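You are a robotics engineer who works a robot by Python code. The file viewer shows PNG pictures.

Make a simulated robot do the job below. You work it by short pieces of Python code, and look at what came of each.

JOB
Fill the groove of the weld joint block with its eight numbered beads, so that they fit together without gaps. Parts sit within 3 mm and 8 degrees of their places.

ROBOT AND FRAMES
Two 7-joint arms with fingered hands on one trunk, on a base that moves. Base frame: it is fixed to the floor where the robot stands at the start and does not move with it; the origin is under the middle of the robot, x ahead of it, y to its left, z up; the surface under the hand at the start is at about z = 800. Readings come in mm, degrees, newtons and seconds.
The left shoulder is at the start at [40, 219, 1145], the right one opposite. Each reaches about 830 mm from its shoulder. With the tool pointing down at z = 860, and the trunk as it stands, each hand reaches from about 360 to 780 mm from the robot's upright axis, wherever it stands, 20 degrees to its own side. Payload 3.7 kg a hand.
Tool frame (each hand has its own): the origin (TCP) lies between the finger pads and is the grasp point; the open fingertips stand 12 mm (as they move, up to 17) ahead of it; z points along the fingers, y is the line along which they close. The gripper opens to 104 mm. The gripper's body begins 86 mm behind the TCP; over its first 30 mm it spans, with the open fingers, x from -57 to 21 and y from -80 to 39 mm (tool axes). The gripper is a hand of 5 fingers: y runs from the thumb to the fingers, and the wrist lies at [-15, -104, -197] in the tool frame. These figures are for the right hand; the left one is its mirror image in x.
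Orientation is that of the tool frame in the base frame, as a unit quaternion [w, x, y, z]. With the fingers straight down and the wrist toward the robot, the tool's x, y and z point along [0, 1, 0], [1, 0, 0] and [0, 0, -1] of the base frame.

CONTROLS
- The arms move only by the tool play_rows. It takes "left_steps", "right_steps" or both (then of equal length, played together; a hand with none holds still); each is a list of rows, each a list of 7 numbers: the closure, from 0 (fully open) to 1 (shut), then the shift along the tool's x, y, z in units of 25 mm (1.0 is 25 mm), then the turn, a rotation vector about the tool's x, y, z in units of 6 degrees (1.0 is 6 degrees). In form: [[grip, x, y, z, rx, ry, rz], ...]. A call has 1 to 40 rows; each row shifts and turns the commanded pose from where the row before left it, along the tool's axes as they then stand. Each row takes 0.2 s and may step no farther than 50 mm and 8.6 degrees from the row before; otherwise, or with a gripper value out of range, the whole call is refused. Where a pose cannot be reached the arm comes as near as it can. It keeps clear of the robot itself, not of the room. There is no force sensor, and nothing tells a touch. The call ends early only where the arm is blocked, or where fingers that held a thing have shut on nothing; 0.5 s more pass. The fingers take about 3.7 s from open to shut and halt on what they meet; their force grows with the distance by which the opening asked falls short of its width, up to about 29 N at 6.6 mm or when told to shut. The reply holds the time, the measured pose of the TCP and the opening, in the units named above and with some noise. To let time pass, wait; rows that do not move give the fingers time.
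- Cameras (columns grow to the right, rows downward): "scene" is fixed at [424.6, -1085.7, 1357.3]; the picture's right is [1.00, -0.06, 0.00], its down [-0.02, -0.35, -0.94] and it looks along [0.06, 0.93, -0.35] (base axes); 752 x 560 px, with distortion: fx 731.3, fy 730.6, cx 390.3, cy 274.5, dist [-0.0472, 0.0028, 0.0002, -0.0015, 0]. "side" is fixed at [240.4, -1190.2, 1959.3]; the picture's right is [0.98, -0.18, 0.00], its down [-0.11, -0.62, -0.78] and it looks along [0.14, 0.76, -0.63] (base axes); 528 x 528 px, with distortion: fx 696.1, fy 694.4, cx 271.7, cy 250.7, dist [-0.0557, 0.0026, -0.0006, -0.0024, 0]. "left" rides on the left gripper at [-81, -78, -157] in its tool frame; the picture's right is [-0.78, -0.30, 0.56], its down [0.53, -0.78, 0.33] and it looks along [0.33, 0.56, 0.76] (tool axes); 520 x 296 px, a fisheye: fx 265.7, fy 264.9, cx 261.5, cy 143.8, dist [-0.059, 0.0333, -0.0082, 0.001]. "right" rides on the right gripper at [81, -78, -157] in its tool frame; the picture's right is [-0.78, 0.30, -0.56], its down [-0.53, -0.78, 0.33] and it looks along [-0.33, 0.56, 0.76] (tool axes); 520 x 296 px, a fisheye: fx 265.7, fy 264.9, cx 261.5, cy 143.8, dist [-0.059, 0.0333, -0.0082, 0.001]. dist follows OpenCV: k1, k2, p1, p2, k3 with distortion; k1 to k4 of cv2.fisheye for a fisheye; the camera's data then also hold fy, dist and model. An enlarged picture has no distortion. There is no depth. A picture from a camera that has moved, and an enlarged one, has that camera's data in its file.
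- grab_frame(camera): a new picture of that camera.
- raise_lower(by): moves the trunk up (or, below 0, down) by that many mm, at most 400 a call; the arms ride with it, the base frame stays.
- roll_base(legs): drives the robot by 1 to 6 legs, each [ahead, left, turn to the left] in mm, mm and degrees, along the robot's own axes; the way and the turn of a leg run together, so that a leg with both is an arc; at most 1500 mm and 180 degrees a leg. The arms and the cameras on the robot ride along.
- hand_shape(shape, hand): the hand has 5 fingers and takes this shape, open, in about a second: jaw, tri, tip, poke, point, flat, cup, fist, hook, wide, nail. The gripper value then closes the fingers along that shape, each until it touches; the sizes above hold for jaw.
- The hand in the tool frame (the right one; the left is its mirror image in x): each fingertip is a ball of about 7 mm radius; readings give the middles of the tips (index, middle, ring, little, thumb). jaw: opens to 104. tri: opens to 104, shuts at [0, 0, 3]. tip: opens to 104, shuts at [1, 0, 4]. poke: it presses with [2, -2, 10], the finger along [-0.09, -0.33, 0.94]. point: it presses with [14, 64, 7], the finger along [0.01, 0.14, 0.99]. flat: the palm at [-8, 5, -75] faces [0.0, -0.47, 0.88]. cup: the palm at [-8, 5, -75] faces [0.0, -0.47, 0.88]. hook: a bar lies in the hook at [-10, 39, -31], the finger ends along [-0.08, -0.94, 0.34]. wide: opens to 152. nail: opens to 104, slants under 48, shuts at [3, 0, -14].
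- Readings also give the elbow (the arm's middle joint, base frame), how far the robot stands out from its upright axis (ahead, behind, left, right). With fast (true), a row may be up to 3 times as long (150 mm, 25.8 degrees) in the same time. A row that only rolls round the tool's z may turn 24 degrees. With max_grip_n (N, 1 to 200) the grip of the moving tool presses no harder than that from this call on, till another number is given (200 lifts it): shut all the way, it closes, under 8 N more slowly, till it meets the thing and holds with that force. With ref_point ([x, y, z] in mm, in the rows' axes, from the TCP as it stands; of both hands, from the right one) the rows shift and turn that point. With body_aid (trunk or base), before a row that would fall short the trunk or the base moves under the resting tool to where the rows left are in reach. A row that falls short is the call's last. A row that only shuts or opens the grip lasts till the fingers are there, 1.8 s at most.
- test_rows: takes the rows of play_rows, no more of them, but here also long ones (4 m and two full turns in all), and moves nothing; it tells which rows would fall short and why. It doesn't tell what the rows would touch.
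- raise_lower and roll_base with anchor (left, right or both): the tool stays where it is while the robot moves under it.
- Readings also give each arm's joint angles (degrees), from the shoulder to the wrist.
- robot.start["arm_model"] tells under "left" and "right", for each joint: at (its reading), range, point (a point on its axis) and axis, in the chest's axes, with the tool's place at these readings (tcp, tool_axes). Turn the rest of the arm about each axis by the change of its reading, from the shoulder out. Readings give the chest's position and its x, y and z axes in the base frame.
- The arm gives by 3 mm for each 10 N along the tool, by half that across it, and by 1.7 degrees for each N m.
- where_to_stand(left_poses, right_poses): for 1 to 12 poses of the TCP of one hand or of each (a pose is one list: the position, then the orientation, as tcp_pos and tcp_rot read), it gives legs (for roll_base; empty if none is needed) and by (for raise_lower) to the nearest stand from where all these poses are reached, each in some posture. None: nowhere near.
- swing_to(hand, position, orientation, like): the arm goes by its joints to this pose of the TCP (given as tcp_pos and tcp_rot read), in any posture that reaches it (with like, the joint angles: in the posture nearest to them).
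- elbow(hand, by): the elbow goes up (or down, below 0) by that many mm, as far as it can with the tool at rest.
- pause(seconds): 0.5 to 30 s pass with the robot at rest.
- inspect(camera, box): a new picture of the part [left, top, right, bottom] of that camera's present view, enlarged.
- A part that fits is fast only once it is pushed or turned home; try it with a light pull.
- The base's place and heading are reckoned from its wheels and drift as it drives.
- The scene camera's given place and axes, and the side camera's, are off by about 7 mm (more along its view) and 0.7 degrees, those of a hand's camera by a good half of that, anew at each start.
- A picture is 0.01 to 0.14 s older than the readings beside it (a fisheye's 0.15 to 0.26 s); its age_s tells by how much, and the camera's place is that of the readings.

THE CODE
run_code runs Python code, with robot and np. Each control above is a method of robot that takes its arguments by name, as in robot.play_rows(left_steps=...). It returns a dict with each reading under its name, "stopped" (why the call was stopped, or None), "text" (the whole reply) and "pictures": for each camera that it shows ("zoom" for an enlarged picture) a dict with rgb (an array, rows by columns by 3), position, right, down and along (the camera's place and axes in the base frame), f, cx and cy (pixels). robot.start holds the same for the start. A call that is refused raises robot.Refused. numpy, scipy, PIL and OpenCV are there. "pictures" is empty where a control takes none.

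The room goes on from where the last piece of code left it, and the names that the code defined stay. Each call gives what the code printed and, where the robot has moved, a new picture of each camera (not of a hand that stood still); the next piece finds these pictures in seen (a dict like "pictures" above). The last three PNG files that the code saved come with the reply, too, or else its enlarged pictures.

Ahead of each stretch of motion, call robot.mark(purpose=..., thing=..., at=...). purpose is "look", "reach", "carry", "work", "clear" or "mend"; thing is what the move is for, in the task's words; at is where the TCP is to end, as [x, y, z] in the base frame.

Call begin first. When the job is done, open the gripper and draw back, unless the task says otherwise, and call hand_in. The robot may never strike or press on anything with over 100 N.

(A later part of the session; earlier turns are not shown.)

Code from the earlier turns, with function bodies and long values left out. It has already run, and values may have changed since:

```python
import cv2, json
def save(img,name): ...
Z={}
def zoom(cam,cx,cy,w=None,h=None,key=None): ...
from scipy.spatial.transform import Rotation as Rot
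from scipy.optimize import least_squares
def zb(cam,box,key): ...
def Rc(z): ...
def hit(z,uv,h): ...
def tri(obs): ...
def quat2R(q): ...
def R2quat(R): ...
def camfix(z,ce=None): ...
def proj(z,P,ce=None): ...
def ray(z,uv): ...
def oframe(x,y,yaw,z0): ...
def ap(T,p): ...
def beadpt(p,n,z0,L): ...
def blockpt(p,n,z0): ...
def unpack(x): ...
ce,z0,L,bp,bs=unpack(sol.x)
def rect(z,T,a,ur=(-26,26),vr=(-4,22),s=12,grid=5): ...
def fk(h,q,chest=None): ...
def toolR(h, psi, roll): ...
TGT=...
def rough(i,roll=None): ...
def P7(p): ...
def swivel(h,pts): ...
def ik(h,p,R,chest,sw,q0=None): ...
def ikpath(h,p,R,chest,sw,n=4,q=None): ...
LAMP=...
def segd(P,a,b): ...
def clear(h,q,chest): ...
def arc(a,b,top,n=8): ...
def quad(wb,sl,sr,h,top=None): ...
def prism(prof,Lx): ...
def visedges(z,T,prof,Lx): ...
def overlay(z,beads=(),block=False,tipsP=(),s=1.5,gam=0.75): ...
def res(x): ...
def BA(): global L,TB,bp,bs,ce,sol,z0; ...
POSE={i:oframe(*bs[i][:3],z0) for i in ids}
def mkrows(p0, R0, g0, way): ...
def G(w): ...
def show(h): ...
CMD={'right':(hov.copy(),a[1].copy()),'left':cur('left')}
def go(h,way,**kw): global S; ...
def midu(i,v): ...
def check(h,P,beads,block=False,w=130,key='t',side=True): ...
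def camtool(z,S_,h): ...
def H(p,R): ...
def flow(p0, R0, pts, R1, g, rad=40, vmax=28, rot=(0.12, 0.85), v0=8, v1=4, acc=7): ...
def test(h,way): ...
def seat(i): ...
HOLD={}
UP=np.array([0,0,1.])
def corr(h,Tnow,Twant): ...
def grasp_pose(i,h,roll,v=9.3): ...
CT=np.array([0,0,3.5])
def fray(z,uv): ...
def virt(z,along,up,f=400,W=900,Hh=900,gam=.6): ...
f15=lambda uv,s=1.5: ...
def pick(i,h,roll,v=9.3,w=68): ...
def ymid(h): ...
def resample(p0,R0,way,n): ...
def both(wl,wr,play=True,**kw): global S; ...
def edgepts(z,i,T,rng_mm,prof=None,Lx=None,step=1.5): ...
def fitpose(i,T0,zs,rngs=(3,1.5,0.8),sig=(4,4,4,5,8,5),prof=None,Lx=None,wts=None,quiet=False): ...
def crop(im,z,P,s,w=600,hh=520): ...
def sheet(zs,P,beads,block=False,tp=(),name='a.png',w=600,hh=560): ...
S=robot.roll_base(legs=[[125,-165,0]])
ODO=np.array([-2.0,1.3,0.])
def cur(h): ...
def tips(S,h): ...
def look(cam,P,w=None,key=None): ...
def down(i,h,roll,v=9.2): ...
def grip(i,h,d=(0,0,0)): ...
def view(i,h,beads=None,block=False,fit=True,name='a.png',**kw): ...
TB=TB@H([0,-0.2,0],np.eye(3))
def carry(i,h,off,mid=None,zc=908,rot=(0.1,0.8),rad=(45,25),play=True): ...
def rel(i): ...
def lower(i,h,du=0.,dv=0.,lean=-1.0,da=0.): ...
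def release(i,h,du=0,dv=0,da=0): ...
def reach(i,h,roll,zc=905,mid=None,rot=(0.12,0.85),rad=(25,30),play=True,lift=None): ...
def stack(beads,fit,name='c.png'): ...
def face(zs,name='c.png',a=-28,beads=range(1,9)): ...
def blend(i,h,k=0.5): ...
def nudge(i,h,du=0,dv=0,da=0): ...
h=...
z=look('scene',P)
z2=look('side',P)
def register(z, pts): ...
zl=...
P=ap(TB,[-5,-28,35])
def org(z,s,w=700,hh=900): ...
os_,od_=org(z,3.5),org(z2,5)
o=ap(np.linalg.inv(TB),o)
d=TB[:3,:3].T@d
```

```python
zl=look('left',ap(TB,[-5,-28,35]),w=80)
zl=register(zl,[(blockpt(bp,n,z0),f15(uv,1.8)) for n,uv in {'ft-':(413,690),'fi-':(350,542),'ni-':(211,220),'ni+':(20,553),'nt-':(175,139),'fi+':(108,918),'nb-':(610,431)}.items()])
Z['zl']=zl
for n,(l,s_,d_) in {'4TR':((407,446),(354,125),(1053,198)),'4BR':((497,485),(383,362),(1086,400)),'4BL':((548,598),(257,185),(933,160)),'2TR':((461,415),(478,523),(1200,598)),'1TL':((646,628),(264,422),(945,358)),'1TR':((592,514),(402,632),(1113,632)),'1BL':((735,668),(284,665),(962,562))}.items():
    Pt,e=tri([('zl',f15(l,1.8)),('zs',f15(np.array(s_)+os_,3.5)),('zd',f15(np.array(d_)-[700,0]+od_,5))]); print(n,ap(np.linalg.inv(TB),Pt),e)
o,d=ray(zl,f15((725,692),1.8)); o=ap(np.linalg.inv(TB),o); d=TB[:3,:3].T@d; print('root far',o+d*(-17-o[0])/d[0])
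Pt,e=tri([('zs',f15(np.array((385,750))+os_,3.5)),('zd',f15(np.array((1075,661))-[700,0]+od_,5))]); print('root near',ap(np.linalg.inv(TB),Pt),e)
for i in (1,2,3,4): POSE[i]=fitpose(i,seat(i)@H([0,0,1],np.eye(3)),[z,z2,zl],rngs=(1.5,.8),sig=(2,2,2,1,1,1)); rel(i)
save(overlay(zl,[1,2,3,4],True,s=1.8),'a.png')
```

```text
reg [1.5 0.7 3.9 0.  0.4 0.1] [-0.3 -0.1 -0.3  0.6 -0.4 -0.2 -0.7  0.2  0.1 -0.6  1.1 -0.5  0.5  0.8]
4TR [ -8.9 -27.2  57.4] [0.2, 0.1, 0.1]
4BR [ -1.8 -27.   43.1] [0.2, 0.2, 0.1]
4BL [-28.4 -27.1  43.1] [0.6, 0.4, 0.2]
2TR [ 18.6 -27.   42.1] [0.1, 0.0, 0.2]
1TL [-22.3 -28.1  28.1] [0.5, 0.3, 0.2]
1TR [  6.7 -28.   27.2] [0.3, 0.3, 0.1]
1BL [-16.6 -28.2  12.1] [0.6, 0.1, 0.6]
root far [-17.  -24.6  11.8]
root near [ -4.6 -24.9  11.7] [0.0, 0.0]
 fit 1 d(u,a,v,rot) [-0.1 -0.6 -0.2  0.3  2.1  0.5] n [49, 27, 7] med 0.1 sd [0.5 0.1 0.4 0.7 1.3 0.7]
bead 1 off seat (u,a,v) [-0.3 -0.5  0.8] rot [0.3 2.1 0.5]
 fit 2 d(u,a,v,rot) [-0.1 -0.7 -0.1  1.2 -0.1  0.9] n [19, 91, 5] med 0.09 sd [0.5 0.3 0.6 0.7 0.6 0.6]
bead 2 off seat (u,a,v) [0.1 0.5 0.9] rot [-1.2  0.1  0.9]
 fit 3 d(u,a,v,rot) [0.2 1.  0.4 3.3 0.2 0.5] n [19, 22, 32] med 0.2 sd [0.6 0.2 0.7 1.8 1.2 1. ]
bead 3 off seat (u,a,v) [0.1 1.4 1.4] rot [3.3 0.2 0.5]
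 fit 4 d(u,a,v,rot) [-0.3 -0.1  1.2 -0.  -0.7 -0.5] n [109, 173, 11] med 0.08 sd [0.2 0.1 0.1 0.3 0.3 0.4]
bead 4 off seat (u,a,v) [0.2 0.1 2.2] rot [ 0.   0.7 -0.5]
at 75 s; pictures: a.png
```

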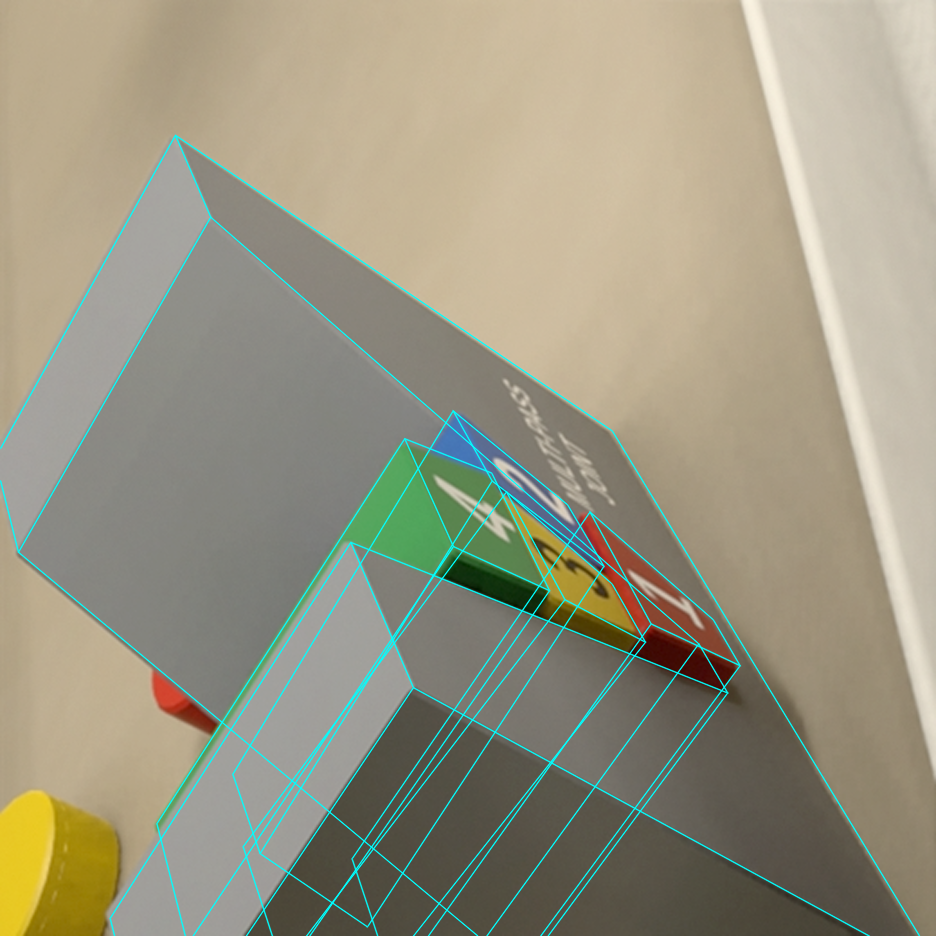

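```python
TGT.update({4:(-14.9,43.6,1),5:(9.7,43.0,1),6:(21.4,57.3,0),7:(0.0,57.5,0),8:(-23.2,57.7,1)})
h='left'; e=down(5,h,10)
if np.linalg.norm(e)<3.5:
    grip(5,h,-e*[.5,.5,.7] if (e[2]>1.2 or np.linalg.norm(e[:2])>2.5) else (0,0,0)); view(5,h,fit=False,name='b.png')
    if 46<S[h+'_width']<54:
        HOLD[5][1,3]=-1.5
        if carry(5,h,(1,22),zc=912,rot=(0.1,0.85),rad=(30,18)):
            zs=view(5,h,[5],False); rel(5)
```

```text
t 75.7 stopped None | left [539.6, 30.1, 814.4] [-0.001, 0.996, 0.036, 0.087] w 68.3 tips [-0.2, 41.3, 4.1] [0.0, -42.0, 2.9] q [94.4, 62.1, -121.8, 111.3, 109.1, -30.1, -58.7] elbow [331.0, 318.9, 1143.5] chest [128.5, -169.5, 1141.8]
  err [ 1.2  0.2 -0.9] [-0.2  0.  -0.1] tips [541.1  -9.8 810.5] [535.1  73.3 811.4]
contact err (u,a,v) [ 1.5  0.2 -0.7]
t 77.2 stopped None | left [539.5, 30.3, 814.5] [-0.001, 0.995, 0.036, 0.088] w 50.0 tips [-0.2, 30.4, 3.5] [0.4, -33.9, 2.4] q [94.5, 62.1, -121.8, 111.3, 109.1, -30.1, -58.7] elbow [328.3, 322.8, 1147.1] chest [128.4, -169.5, 1141.8]
  err [ 1.1  0.4 -0.8] [-0.2 -0.1 -0.1] tips [540.1   1.3 811.2] [535.9  65.5 812.1]
bead in tool [-2.   0.4 11.9] contact in bead [0.5 0.5 8.6]
20 rows: every row is in reach
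t 81.5 stopped None | left [579.2, -163.0, 879.5] [-0.066, 0.633, 0.769, 0.056] w 49.9 tips [-0.2, 30.4, 3.5] [0.4, -33.9, 2.4] q [93.3, 9.4, -105.8, 105.0, 56.1, -94.5, 106.2] elbow [482.4, 80.6, 1155.6] chest [129.0, -171.5, 1141.8]
  err [ 0.8 -0.4 -0. ] [-0.2  0.1  0.1] tips [ 607.  -155.5  876.1] [ 543.8 -167.4  877.1]
 fit 5 d(u,a,v,rot) [ 0.5  0.2 -0.2  0.3 -1.9  0.2] n [175, 108] med 0.09 sd [0.2 0.1 0.2 0.2 0.2 0.3]
bead 5 off seat (u,a,v) [ 0.8  0.5 21.8] rot [-0.4  1.7  0.3]
at 81 s; pictures: scene, left, side, b.png, a.png
```

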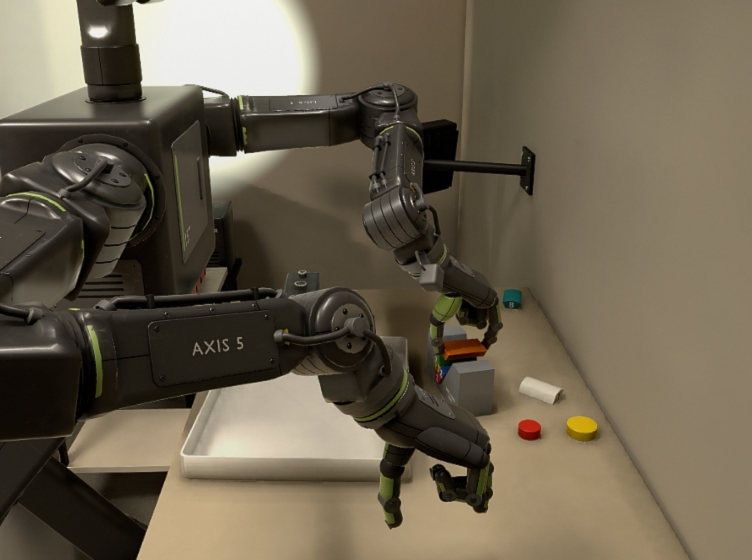

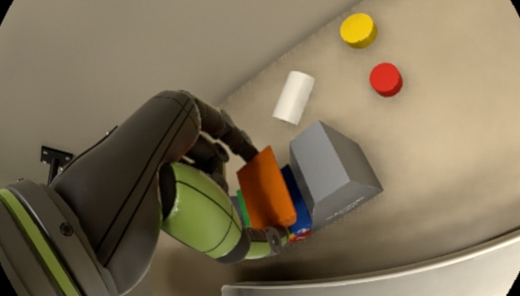

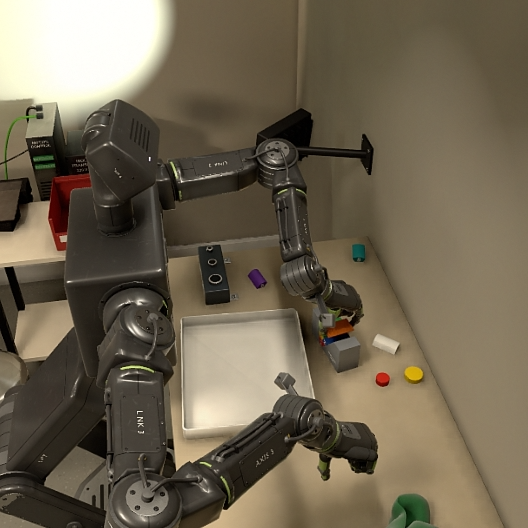

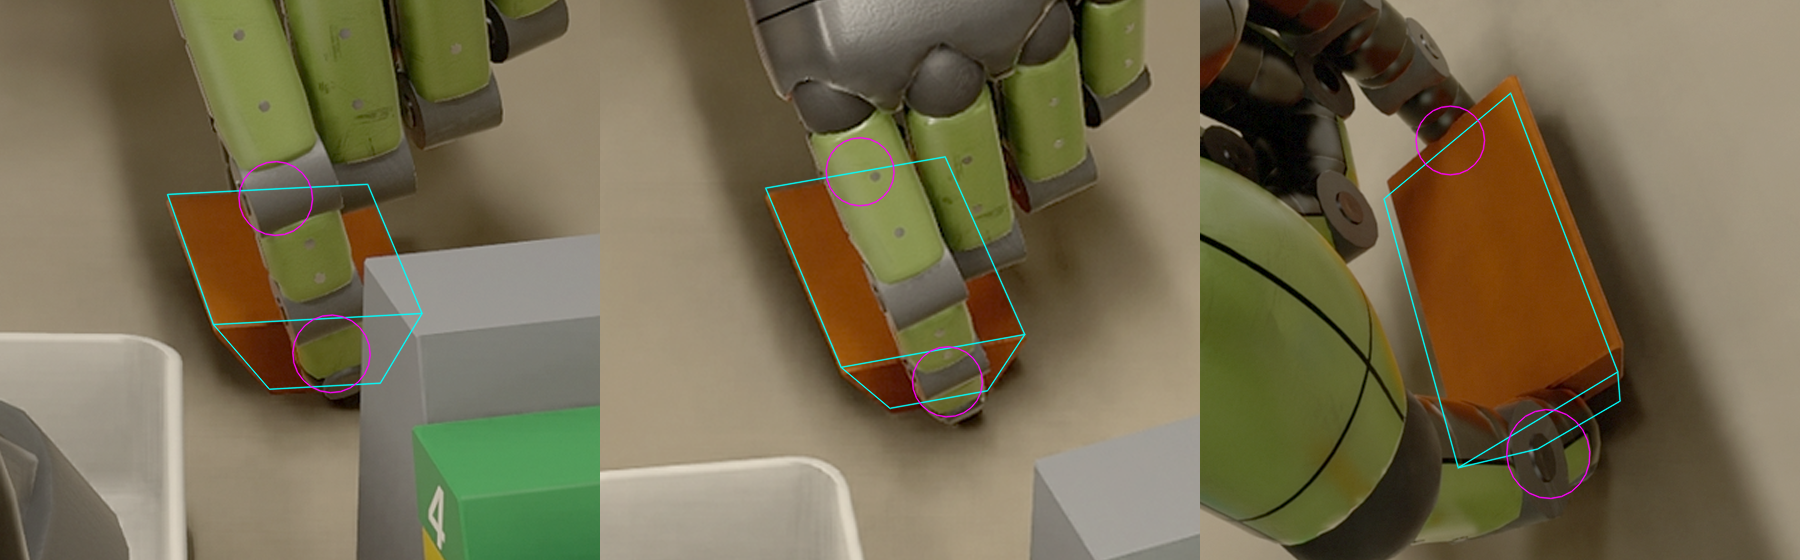

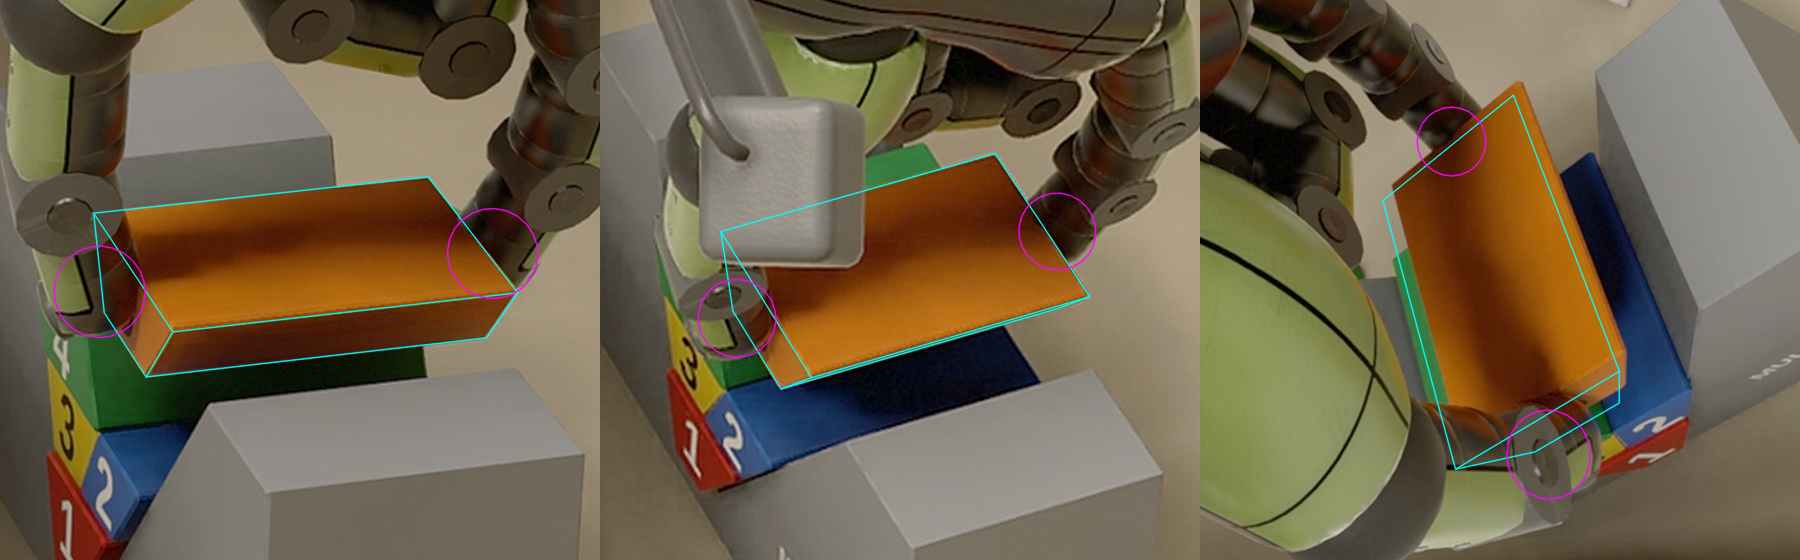

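```python
blend(5,h,0.4); lower(5,h,du=0.,dv=-1.0,lean=0.4)
zs=view(5,h,[5],False,rngs=(1.5,.8),sig=(1,1,1,1,2,1)); rel(5)
```

```text
t 82.6 stopped None | left [577.7, -162.2, 857.9] [-0.059, 0.637, 0.766, 0.057] w 49.9 tips [1.1, 30.7, 3.9] [0.1, -34.6, 2.9] q [90.8, 9.4, -107.5, 104.7, 52.8, -92.9, 107.4] elbow [483.2, 85.1, 1141.2] chest [128.6, -171.1, 1141.9]
  err [ 0.  -0.6  1.2] [-0.1 -0.3 -0.4] tips [ 605.6 -153.6  854.6] [ 541.6 -166.6  854.6]
bead 5 off seat (u,a,v) [ 0.  -0.7  0.2] rot [ 0.3  0.  -0.5]
 fit 5 d(u,a,v,rot) [ 0.7 -0.2 -0.1  0.1 -0.5  0.7] n [83, 106] med 0.16 sd [0.5 0.2 0.4 0.3 0.6 0.4]
bead 5 off seat (u,a,v) [-0.8 -0.5  0.1] rot [0.2 0.5 0.3]
at 83 s; pictures: scene, left, side, a.png
```

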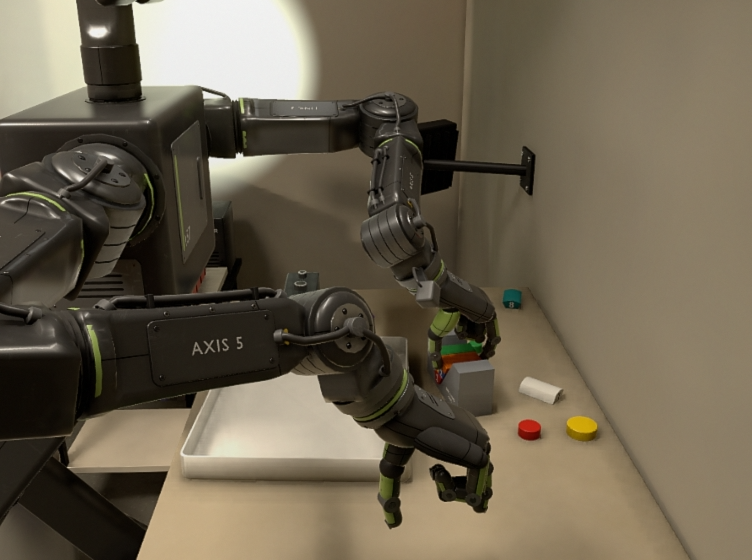

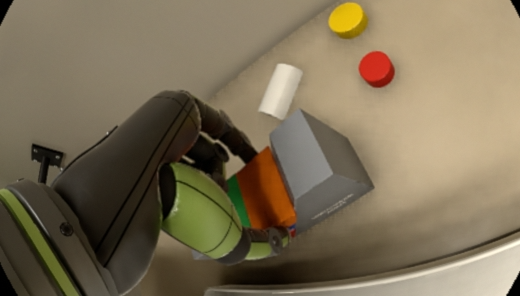

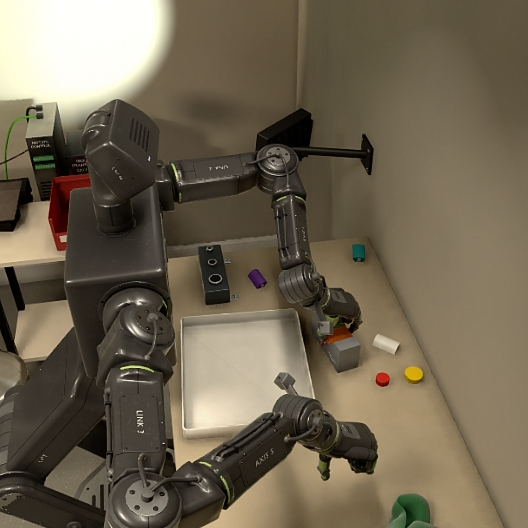

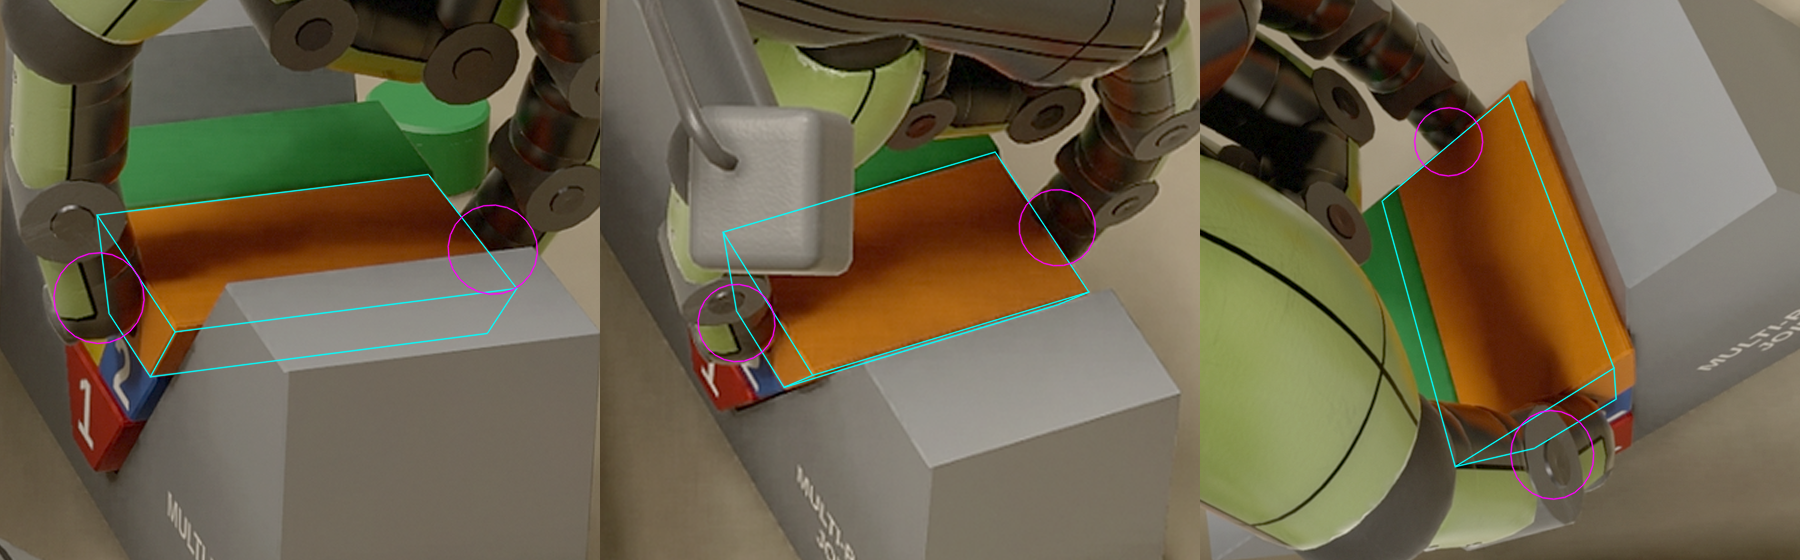

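```python
release(5,'left')
z1=look('scene',[560,360,1010],w=126,key='sLamp2'); z2_=look('side',[560,360,1010],w=88,key='dLamp2')
def dots(z,P,s,gam=.4):
    im=overlay(z,s=s,gam=gam)
    for p in (proj(z,P)+.5)*s: cv2.circle(im,(int(p[0]),int(p[1])),1,(0,255,255),-1)
    return im
save(dots(z1,LAMP[-66:],1.5),'a.png'); save(dots(z2_,LAMP[-66:],1.8),'b.png')
save(np.hstack([dots(Z['sFl'],LAMP[-66:],1)[:528],dots(Z['dFl'],LAMP[-66:],1)]),'c.png')
```

```text
t 83.9 stopped None | left [578.3, -162.5, 856.0] [-0.06, 0.637, 0.766, 0.057] w 68.8 tips [0.2, 40.7, 3.8] [0.0, -41.2, 3.5] q [90.6, 9.3, -107.7, 104.6, 52.6, -92.9, 107.5] elbow [482.9, 85.0, 1140.7] chest [128.9, -171.4, 1141.8]
  err [ 0.6 -0.9 -0.7] [-0.  -0.2 -0.4] tips [ 616.2 -153.   852.7] [ 535.7 -168.1  852.1]
at 84 s; pictures: scene, left, side, a.png, b.png, c.png
```

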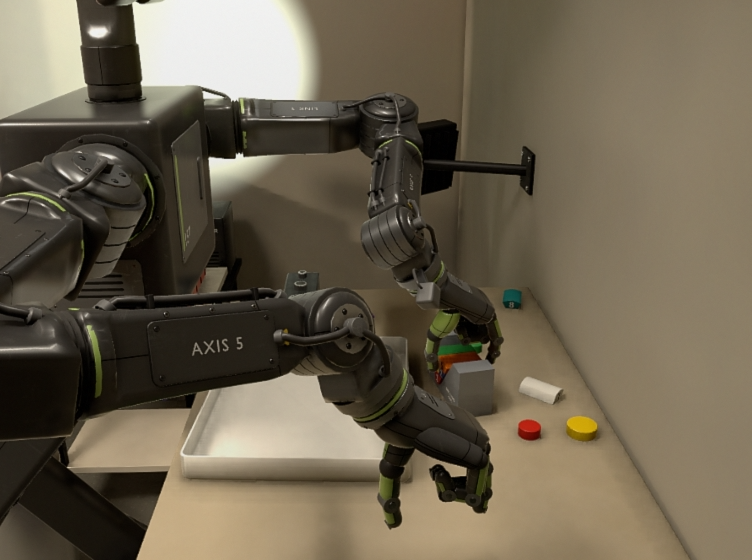

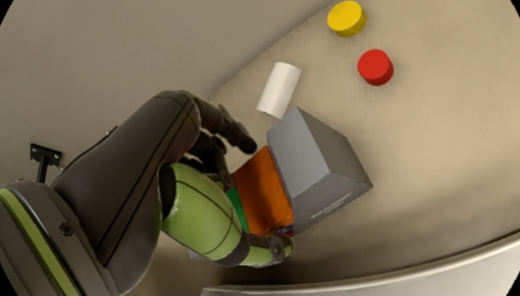

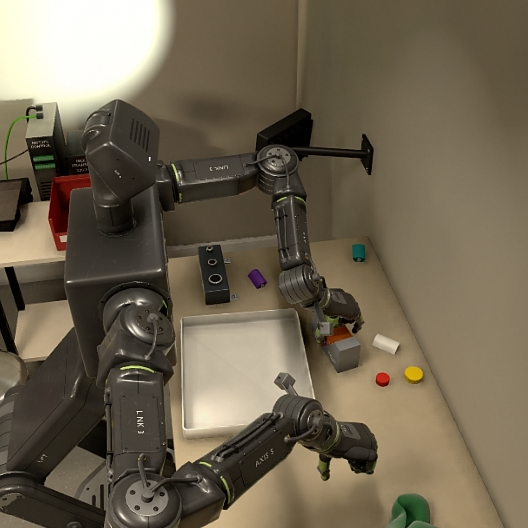

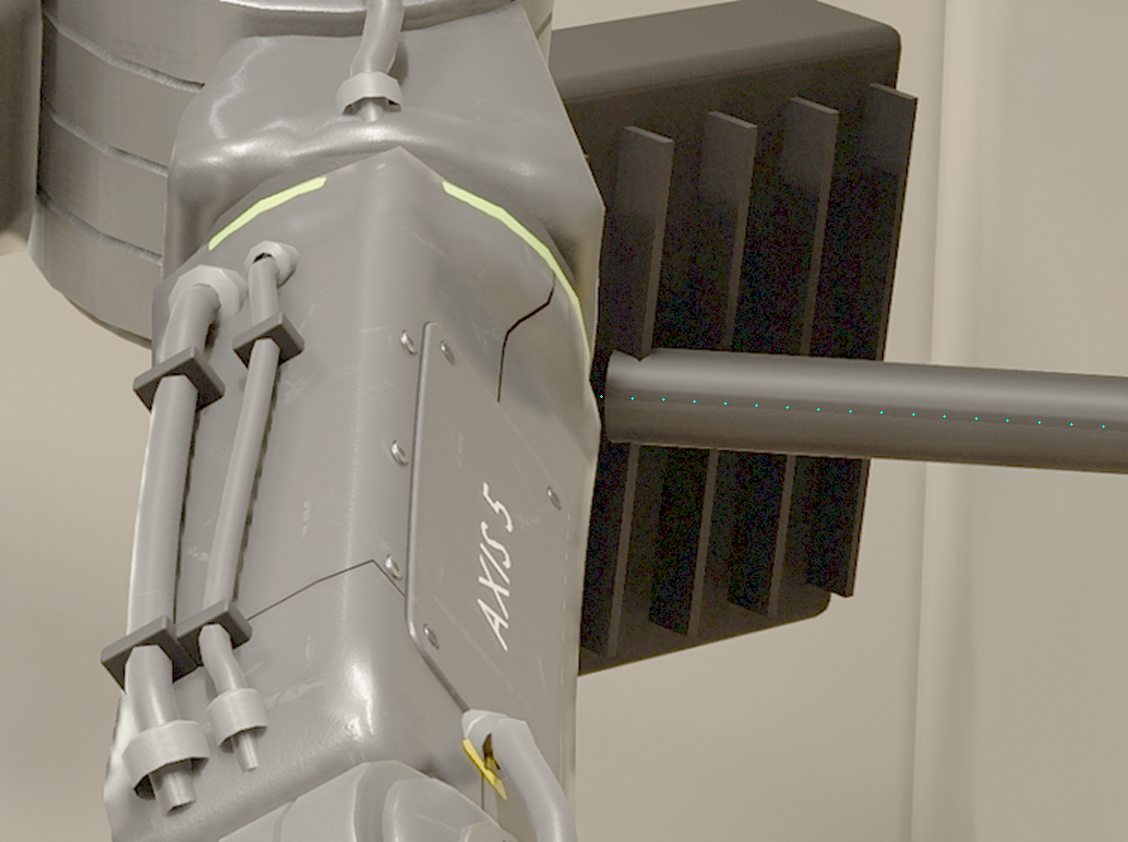

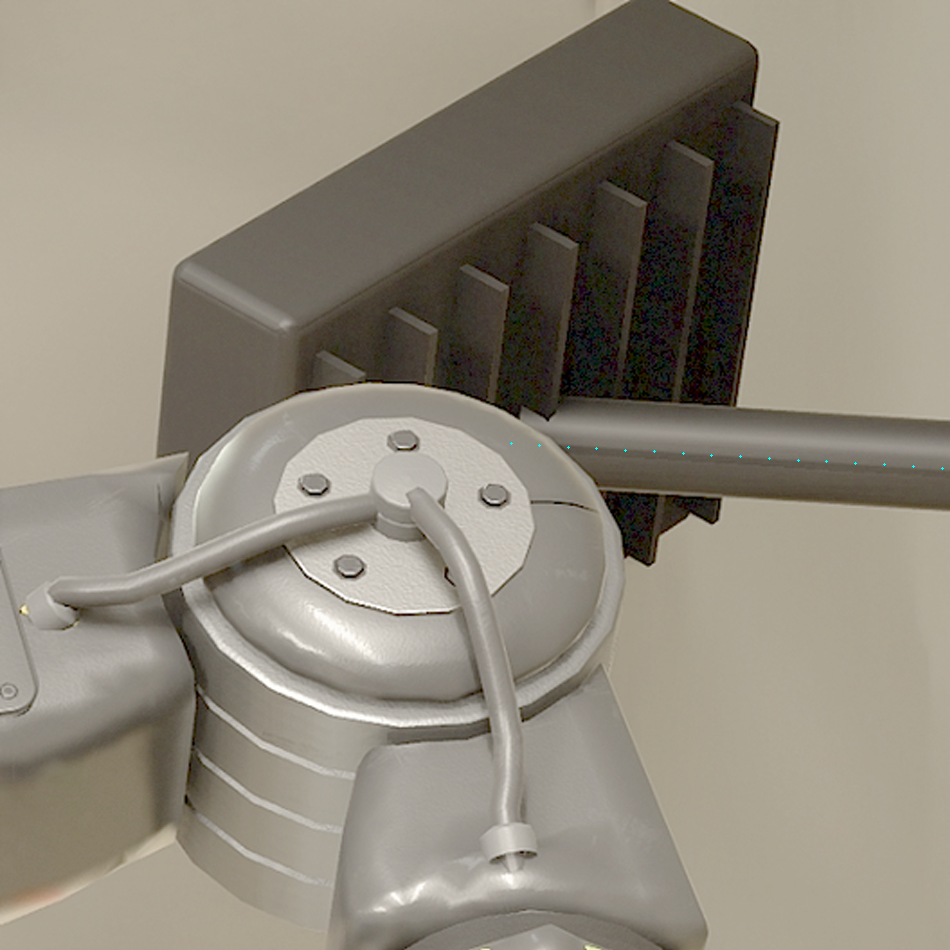

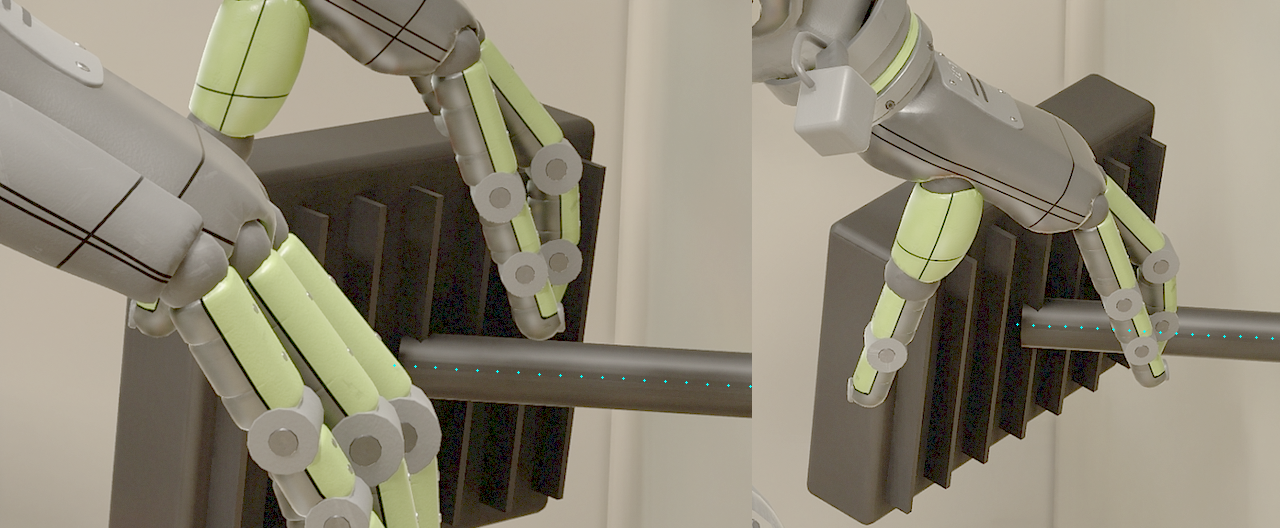

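```python
ft=[tri([('sLamp2',f15(a_,1.5)),('dLamp2',f15(b_,1.8))])[0] for a_,b_ in [((916,97),(778,123)),((837,111),(712,161)),((755,125),(646,203)),((671,140),(578,245)),((852,596),(717,522)),((872,85),(740,102))]]
print(ft); d1=(ft[0]-ft[3])/3; dn=ft[4]-ft[0]; f1=ft[0]-7*d1; ex=d1/np.linalg.norm(d1); ez=-dn/np.linalg.norm(dn); ey=np.cross(ez,ex); print(f1,f1+dn,ey)
fins=[f1+d1*k+dn*t for k in range(8) for t in np.linspace(0,1,12)]
body=[f1+ex*s+ey*t+ez*v for s in np.linspace(-11,165,18) for t in (12,30,50) for v in np.linspace(13,-np.linalg.norm(dn)-13,15)]
rod=[[x,311+(765-x)*0.30,1014] for x in np.linspace(570,765,30)]; plate=[[762,y,z_] for y in np.linspace(276,346,6) for z_ in np.linspace(976,1051,6)]
LAMP=np.array(fins+body+rod+plate); LR=np.zeros(len(LAMP)); LR[-66:-36]=10; print(body[0],body[14])
def pose8(roll,skew):
    C,pg,Rg=grasp_pose(8,'left',roll); Rs=Rot.from_euler('z',skew,degrees=True).as_matrix()@Rg; pg=C-Rs@CT
    Ts=seat(8)@np.linalg.inv(POSE[8])@H(pg,Rs); return (pg,Rs),(Ts[:3,3],Ts[:3,:3])
ch0=np.array(S['chest position'])+ODO
np.set_printoptions(precision=0)
for db in [(0,0,0),(40,-100,0)]:
  for roll,skew in [(36,0),(36,5),(42,4)]:
    a_,b_=pose8(roll,skew); out=[]
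    for sw in (30,60,110):
        q,e,pts=ikpath('left',*a_,ch0+db,sw,n=3); out.append((sw,clear('left',q,ch0+db),round(q[4]),round(q[6])))
    q2,e,p2=ikpath('left',*b_,ch0+db,110,n=2)
    print(db,roll,skew,out,round(np.linalg.norm(pts[5]-pts[1])),'put q6',round(q2[5]))
np.set_printoptions(precision=1)
```

```text
[array([ 644.3,  410.2, 1072.7]), array([ 624.3,  394.6, 1072.6]), array([ 603.7,  376.2, 1073. ]), array([ 583.2,  358.8, 1073.1]), array([635.5, 421.5, 953.8]), array([ 636.3,  420.1, 1073.9])]
[ 501.7  290.2 1073.7] [492.9 301.5 954.8] [-0.6  0.8  0.1]
[ 486.6  291.  1088.1] [475.9 304.7 943.3]
(0, 0, 0) 36 0 [(30, ('fore/lamp', 5), 78, -127), (60, ('fore/lamp', -20), 104, -127), (110, ('fore/lamp', -35), 156, -144)] 559 put q6 -107
(0, 0, 0) 36 5 [(30, ('fore/lamp', 7), 76, -121), (60, ('fore/lamp', -19), 102, -121), (110, ('fore/lamp', -36), 155, -139)] 546 put q6 -109
(0, 0, 0) 42 4 [(30, ('fore/lamp', 1), 79, -126), (60, ('fore/lamp', -24), 104, -127), (110, ('fore/lamp', -40), 160, -148)] 539 put q6 -112
(40, -100, 0) 36 0 [(30, ('fore/lamp', 12), 79, -138), (60, ('fore/lamp', 12), 106, -139), (110, ('fore/lamp', 5), 156, -152)] 577 put q6 -109
(40, -100, 0) 36 5 [(30, ('fore/lamp', 21), 79, -132), (60, ('fore/lamp', 14), 105, -133), (110, ('fore/lamp', 1), 156, -148)] 565 put q6 -110
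(40, -100, 0) 42 4 [(30, ('fore/lamp', 26), 82, -137), (60, ('fore/lamp', 7), 109, -139), (110, ('fore/lamp', -6), 160, -156)] 560 put q6 -114
at 84 s; pictures: none, as the robot has not moved
```

```python
f1=ft[0]-6*d1
fins=[f1+d1*k+dn*t for k in range(7) for t in np.linspace(0,1,12)]
body=[f1+ex*s+ey*t+ez*v for s in np.linspace(-11,170,18) for t in (12,30,50) for v in np.linspace(13,-np.linalg.norm(dn)-13,15)]
LAMP=np.array(fins+body+rod+plate); LR=np.zeros(len(LAMP)); LR[-66:-36]=10; print(body[0],body[14])
save(np.hstack([dots(Z['sFl'],LAMP,1)[:528],dots(Z['dFl'],LAMP,1)]),'c.png')
np.set_printoptions(precision=0)
for db in [(0,0,0),(30,-100,0),(45,-140,0),(40,-140,-50)]:
  for roll,skew in [(37,5),(41,5)]:
    a_,b_=pose8(roll,skew); out=[]
    for sw in (30,60,110):
        q,e,pts=ikpath('left',*a_,ch0+db,sw,n=3); out.append((sw,clear('left',q,ch0+db),round(q[4]),round(q[6])))
    q2,e,p2=ikpath('left',*b_,ch0+db,110,n=2)
    print(db,roll,skew,out,round(np.linalg.norm(pts[5]-pts[1])),'put q6',round(q2[5]))
np.set_printoptions(precision=1)
```

```text
[ 507.   308.1 1087.9] [496.3 321.9 943.2]
(0, 0, 0) 37 5 [(30, ('fore/lamp', 17), 77, -121), (60, ('fore/lamp', -4), 102, -121), (110, ('fore/lamp', -18), 156, -141)] 545 put q6 -109
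(0, 0, 0) 41 5 [(30, ('fore/lamp', 14), 78, -124), (60, ('fore/lamp', -6), 103, -124), (110, ('fore/lamp', -20), 159, -146)] 538 put q6 -112
(30, -100, 0) 37 5 [(30, ('fore/lamp', 22), 79, -134), (60, ('fore/lamp', 22), 106, -135), (110, ('fore/lamp', 15), 157, -150)] 571 put q6 -110
(30, -100, 0) 41 5 [(30, ('fore/lamp', 27), 81, -137), (60, ('fore/lamp', 20), 108, -138), (110, ('fore/lamp', 11), 160, -154)] 566 put q6 -113
(45, -140, 0) 37 5 [(30, ('fore/lamp', 22), 79, -141), (60, ('fore/lamp', 22), 107, -141), (110, ('fore/lamp', 22), 157, -154)] 585 put q6 -110
(45, -140, 0) 41 5 [(30, ('fore/lamp', 27), 82, -143), (60, ('fore/lamp', 27), 109, -144), (110, ('fore/lamp', 24), 160, -158)] 580 put q6 -113
(40, -140, -50) 37 5 [(30, ('fore/lamp', 22), 81, -134), (60, ('fore/lamp', 22), 108, -135), (110, ('fore/lamp', 22), 157, -149)] 576 put q6 -112
(40, -140, -50) 41 5 [(30, ('fore/lamp', 27), 83, -136), (60, ('fore/lamp', 27), 110, -137), (110, ('fore/lamp', 21), 160, -153)] 571 put q6 -115
at 84 s; pictures: c.png
```

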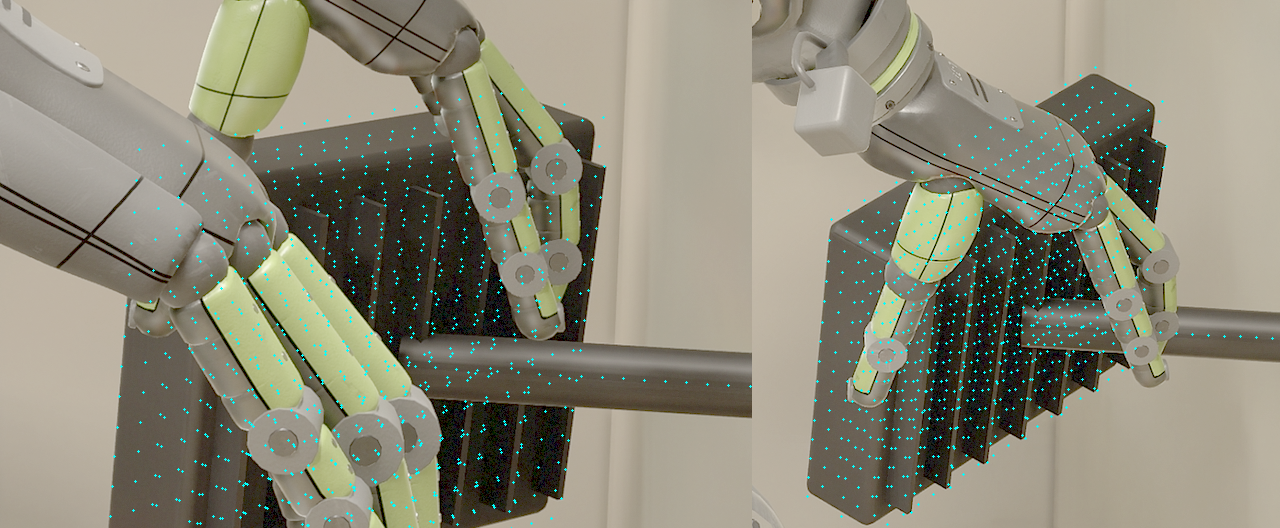

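```python
a8,b8=pose8(38,6)
p0,R0=CMD['left']; wl=flow(p0,R0,[[p0[0],p0[1],905],[685,70,905]],a8[1],G(68),rad=22,rot=(.15,1))
q=S['left_joint angles']; cl=[]
for w in wl[::2]+wl[-1:]:
    q,e,pts=ik('left',w[0],w[1],ch0,110,q); cl.append(clear('left',q,ch0))
print(cl,q,pts[3],pts[5],wl[-1][0]+wl[-1][1]@[-81,-78,-157])
C,pg,Rg=grasp_pose(6,'right',4,v=9.0); p0,R0=CMD['right']
wr=[(p0,R0,G(68),45)]*10+flow(p0,R0,[[490,-170,905],[pg[0],pg[1],885],pg+UP*18],Rg,G(68),rad=[100,25],rot=(.15,.88))
robot.mark(purpose='reach',thing='bead 6',at=[float(v) for v in pg-ODO])
if min(c[1] for c in cl)>20 and both(wl,wr+[(pg,Rg,G(68),20)],play=False) and both(wl,wr+[wr[-1]]):
    h='right'; view(6,h,fit=False,name='b.png')
    zs=stack([4,5],[4,5],name='a.png'); face(zs,beads=[1,2,3,4,5])
```

```text
[('palm/tab', 120), ('palm/wall', 139), ('elb/lamp', 118), ('elb/lamp', 87), ('elb/lamp', 72), ('elb/lamp', 68), ('elb/lamp', 77), ('palm/wall', 86), ('fore/lamp', 64), ('fore/lamp', 38), ('fore/lamp', 33)] [ 102.4   58.  -121.6   90.9  144.7  -31.2 -115.6] [ 344.7  309.  1172. ] [ 592.7  190.  1069.7] [538.2 171.5 978.8]
38 rows every row is in reach
38 rows every row is in reach
t 93.2 stopped None | left [686.9, 68.9, 902.0] [0.025, 0.943, -0.072, 0.324] w 68.8 tips [0.2, 40.7, 3.8] [0.0, -41.2, 3.5] q [87.1, 60.8, -99.9, 91.9, 126.2, -36.6, -103.2] elbow [337.2, 318.1, 1133.9] chest [129.1, -166.7, 1143.5]
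  err [-0.1  0.2 -3. ]
t 93.2 stopped None | right [444.6, 106.3, 831.9] [0.034, -0.132, 0.991, 0.002] w 68.0 tips [-0.2, 41.3, 3.9] [0.5, -41.5, 3.6] q [70.1, -14.6, -90.2, 75.0, 77.7, -53.3, -19.3] elbow [450.3, -289.6, 1044.1] chest [129.1, -166.7, 1143.5]
  err [-0.4 -1.  -1.1]
 fit 0 d(u,a,v,rot) [-0.1 -0.   0.   0.1 -0.  -0. ] n [484, 483] med 0.13 sd [0.2 0.1 0.1 0.1 0.1 0. ]
 fit 4 d(u,a,v,rot) [ 0.7 -0.  -0.3  0.1  0.2  0.6] n [43, 51] med 0.02 sd [0.3 0.3 0.6 0.4 1.7 0.7]
bead 4 off seat (u,a,v) [-0.5  0.1  0.2] rot [-0.1  0.5  0. ]
 fit 5 d(u,a,v,rot) [ 0.1  0.8  0.6 -0.1  0.4  0. ] n [113, 154] med 0.07 sd [0.3 0.1 0.2 0.2 0.4 0.2]
bead 5 off seat (u,a,v) [-0.1 -0.8  0.6] rot [ 0.1 -0.4  0. ]
at 93 s; pictures: scene, right, left, side, b.png, a.png, c.png
```

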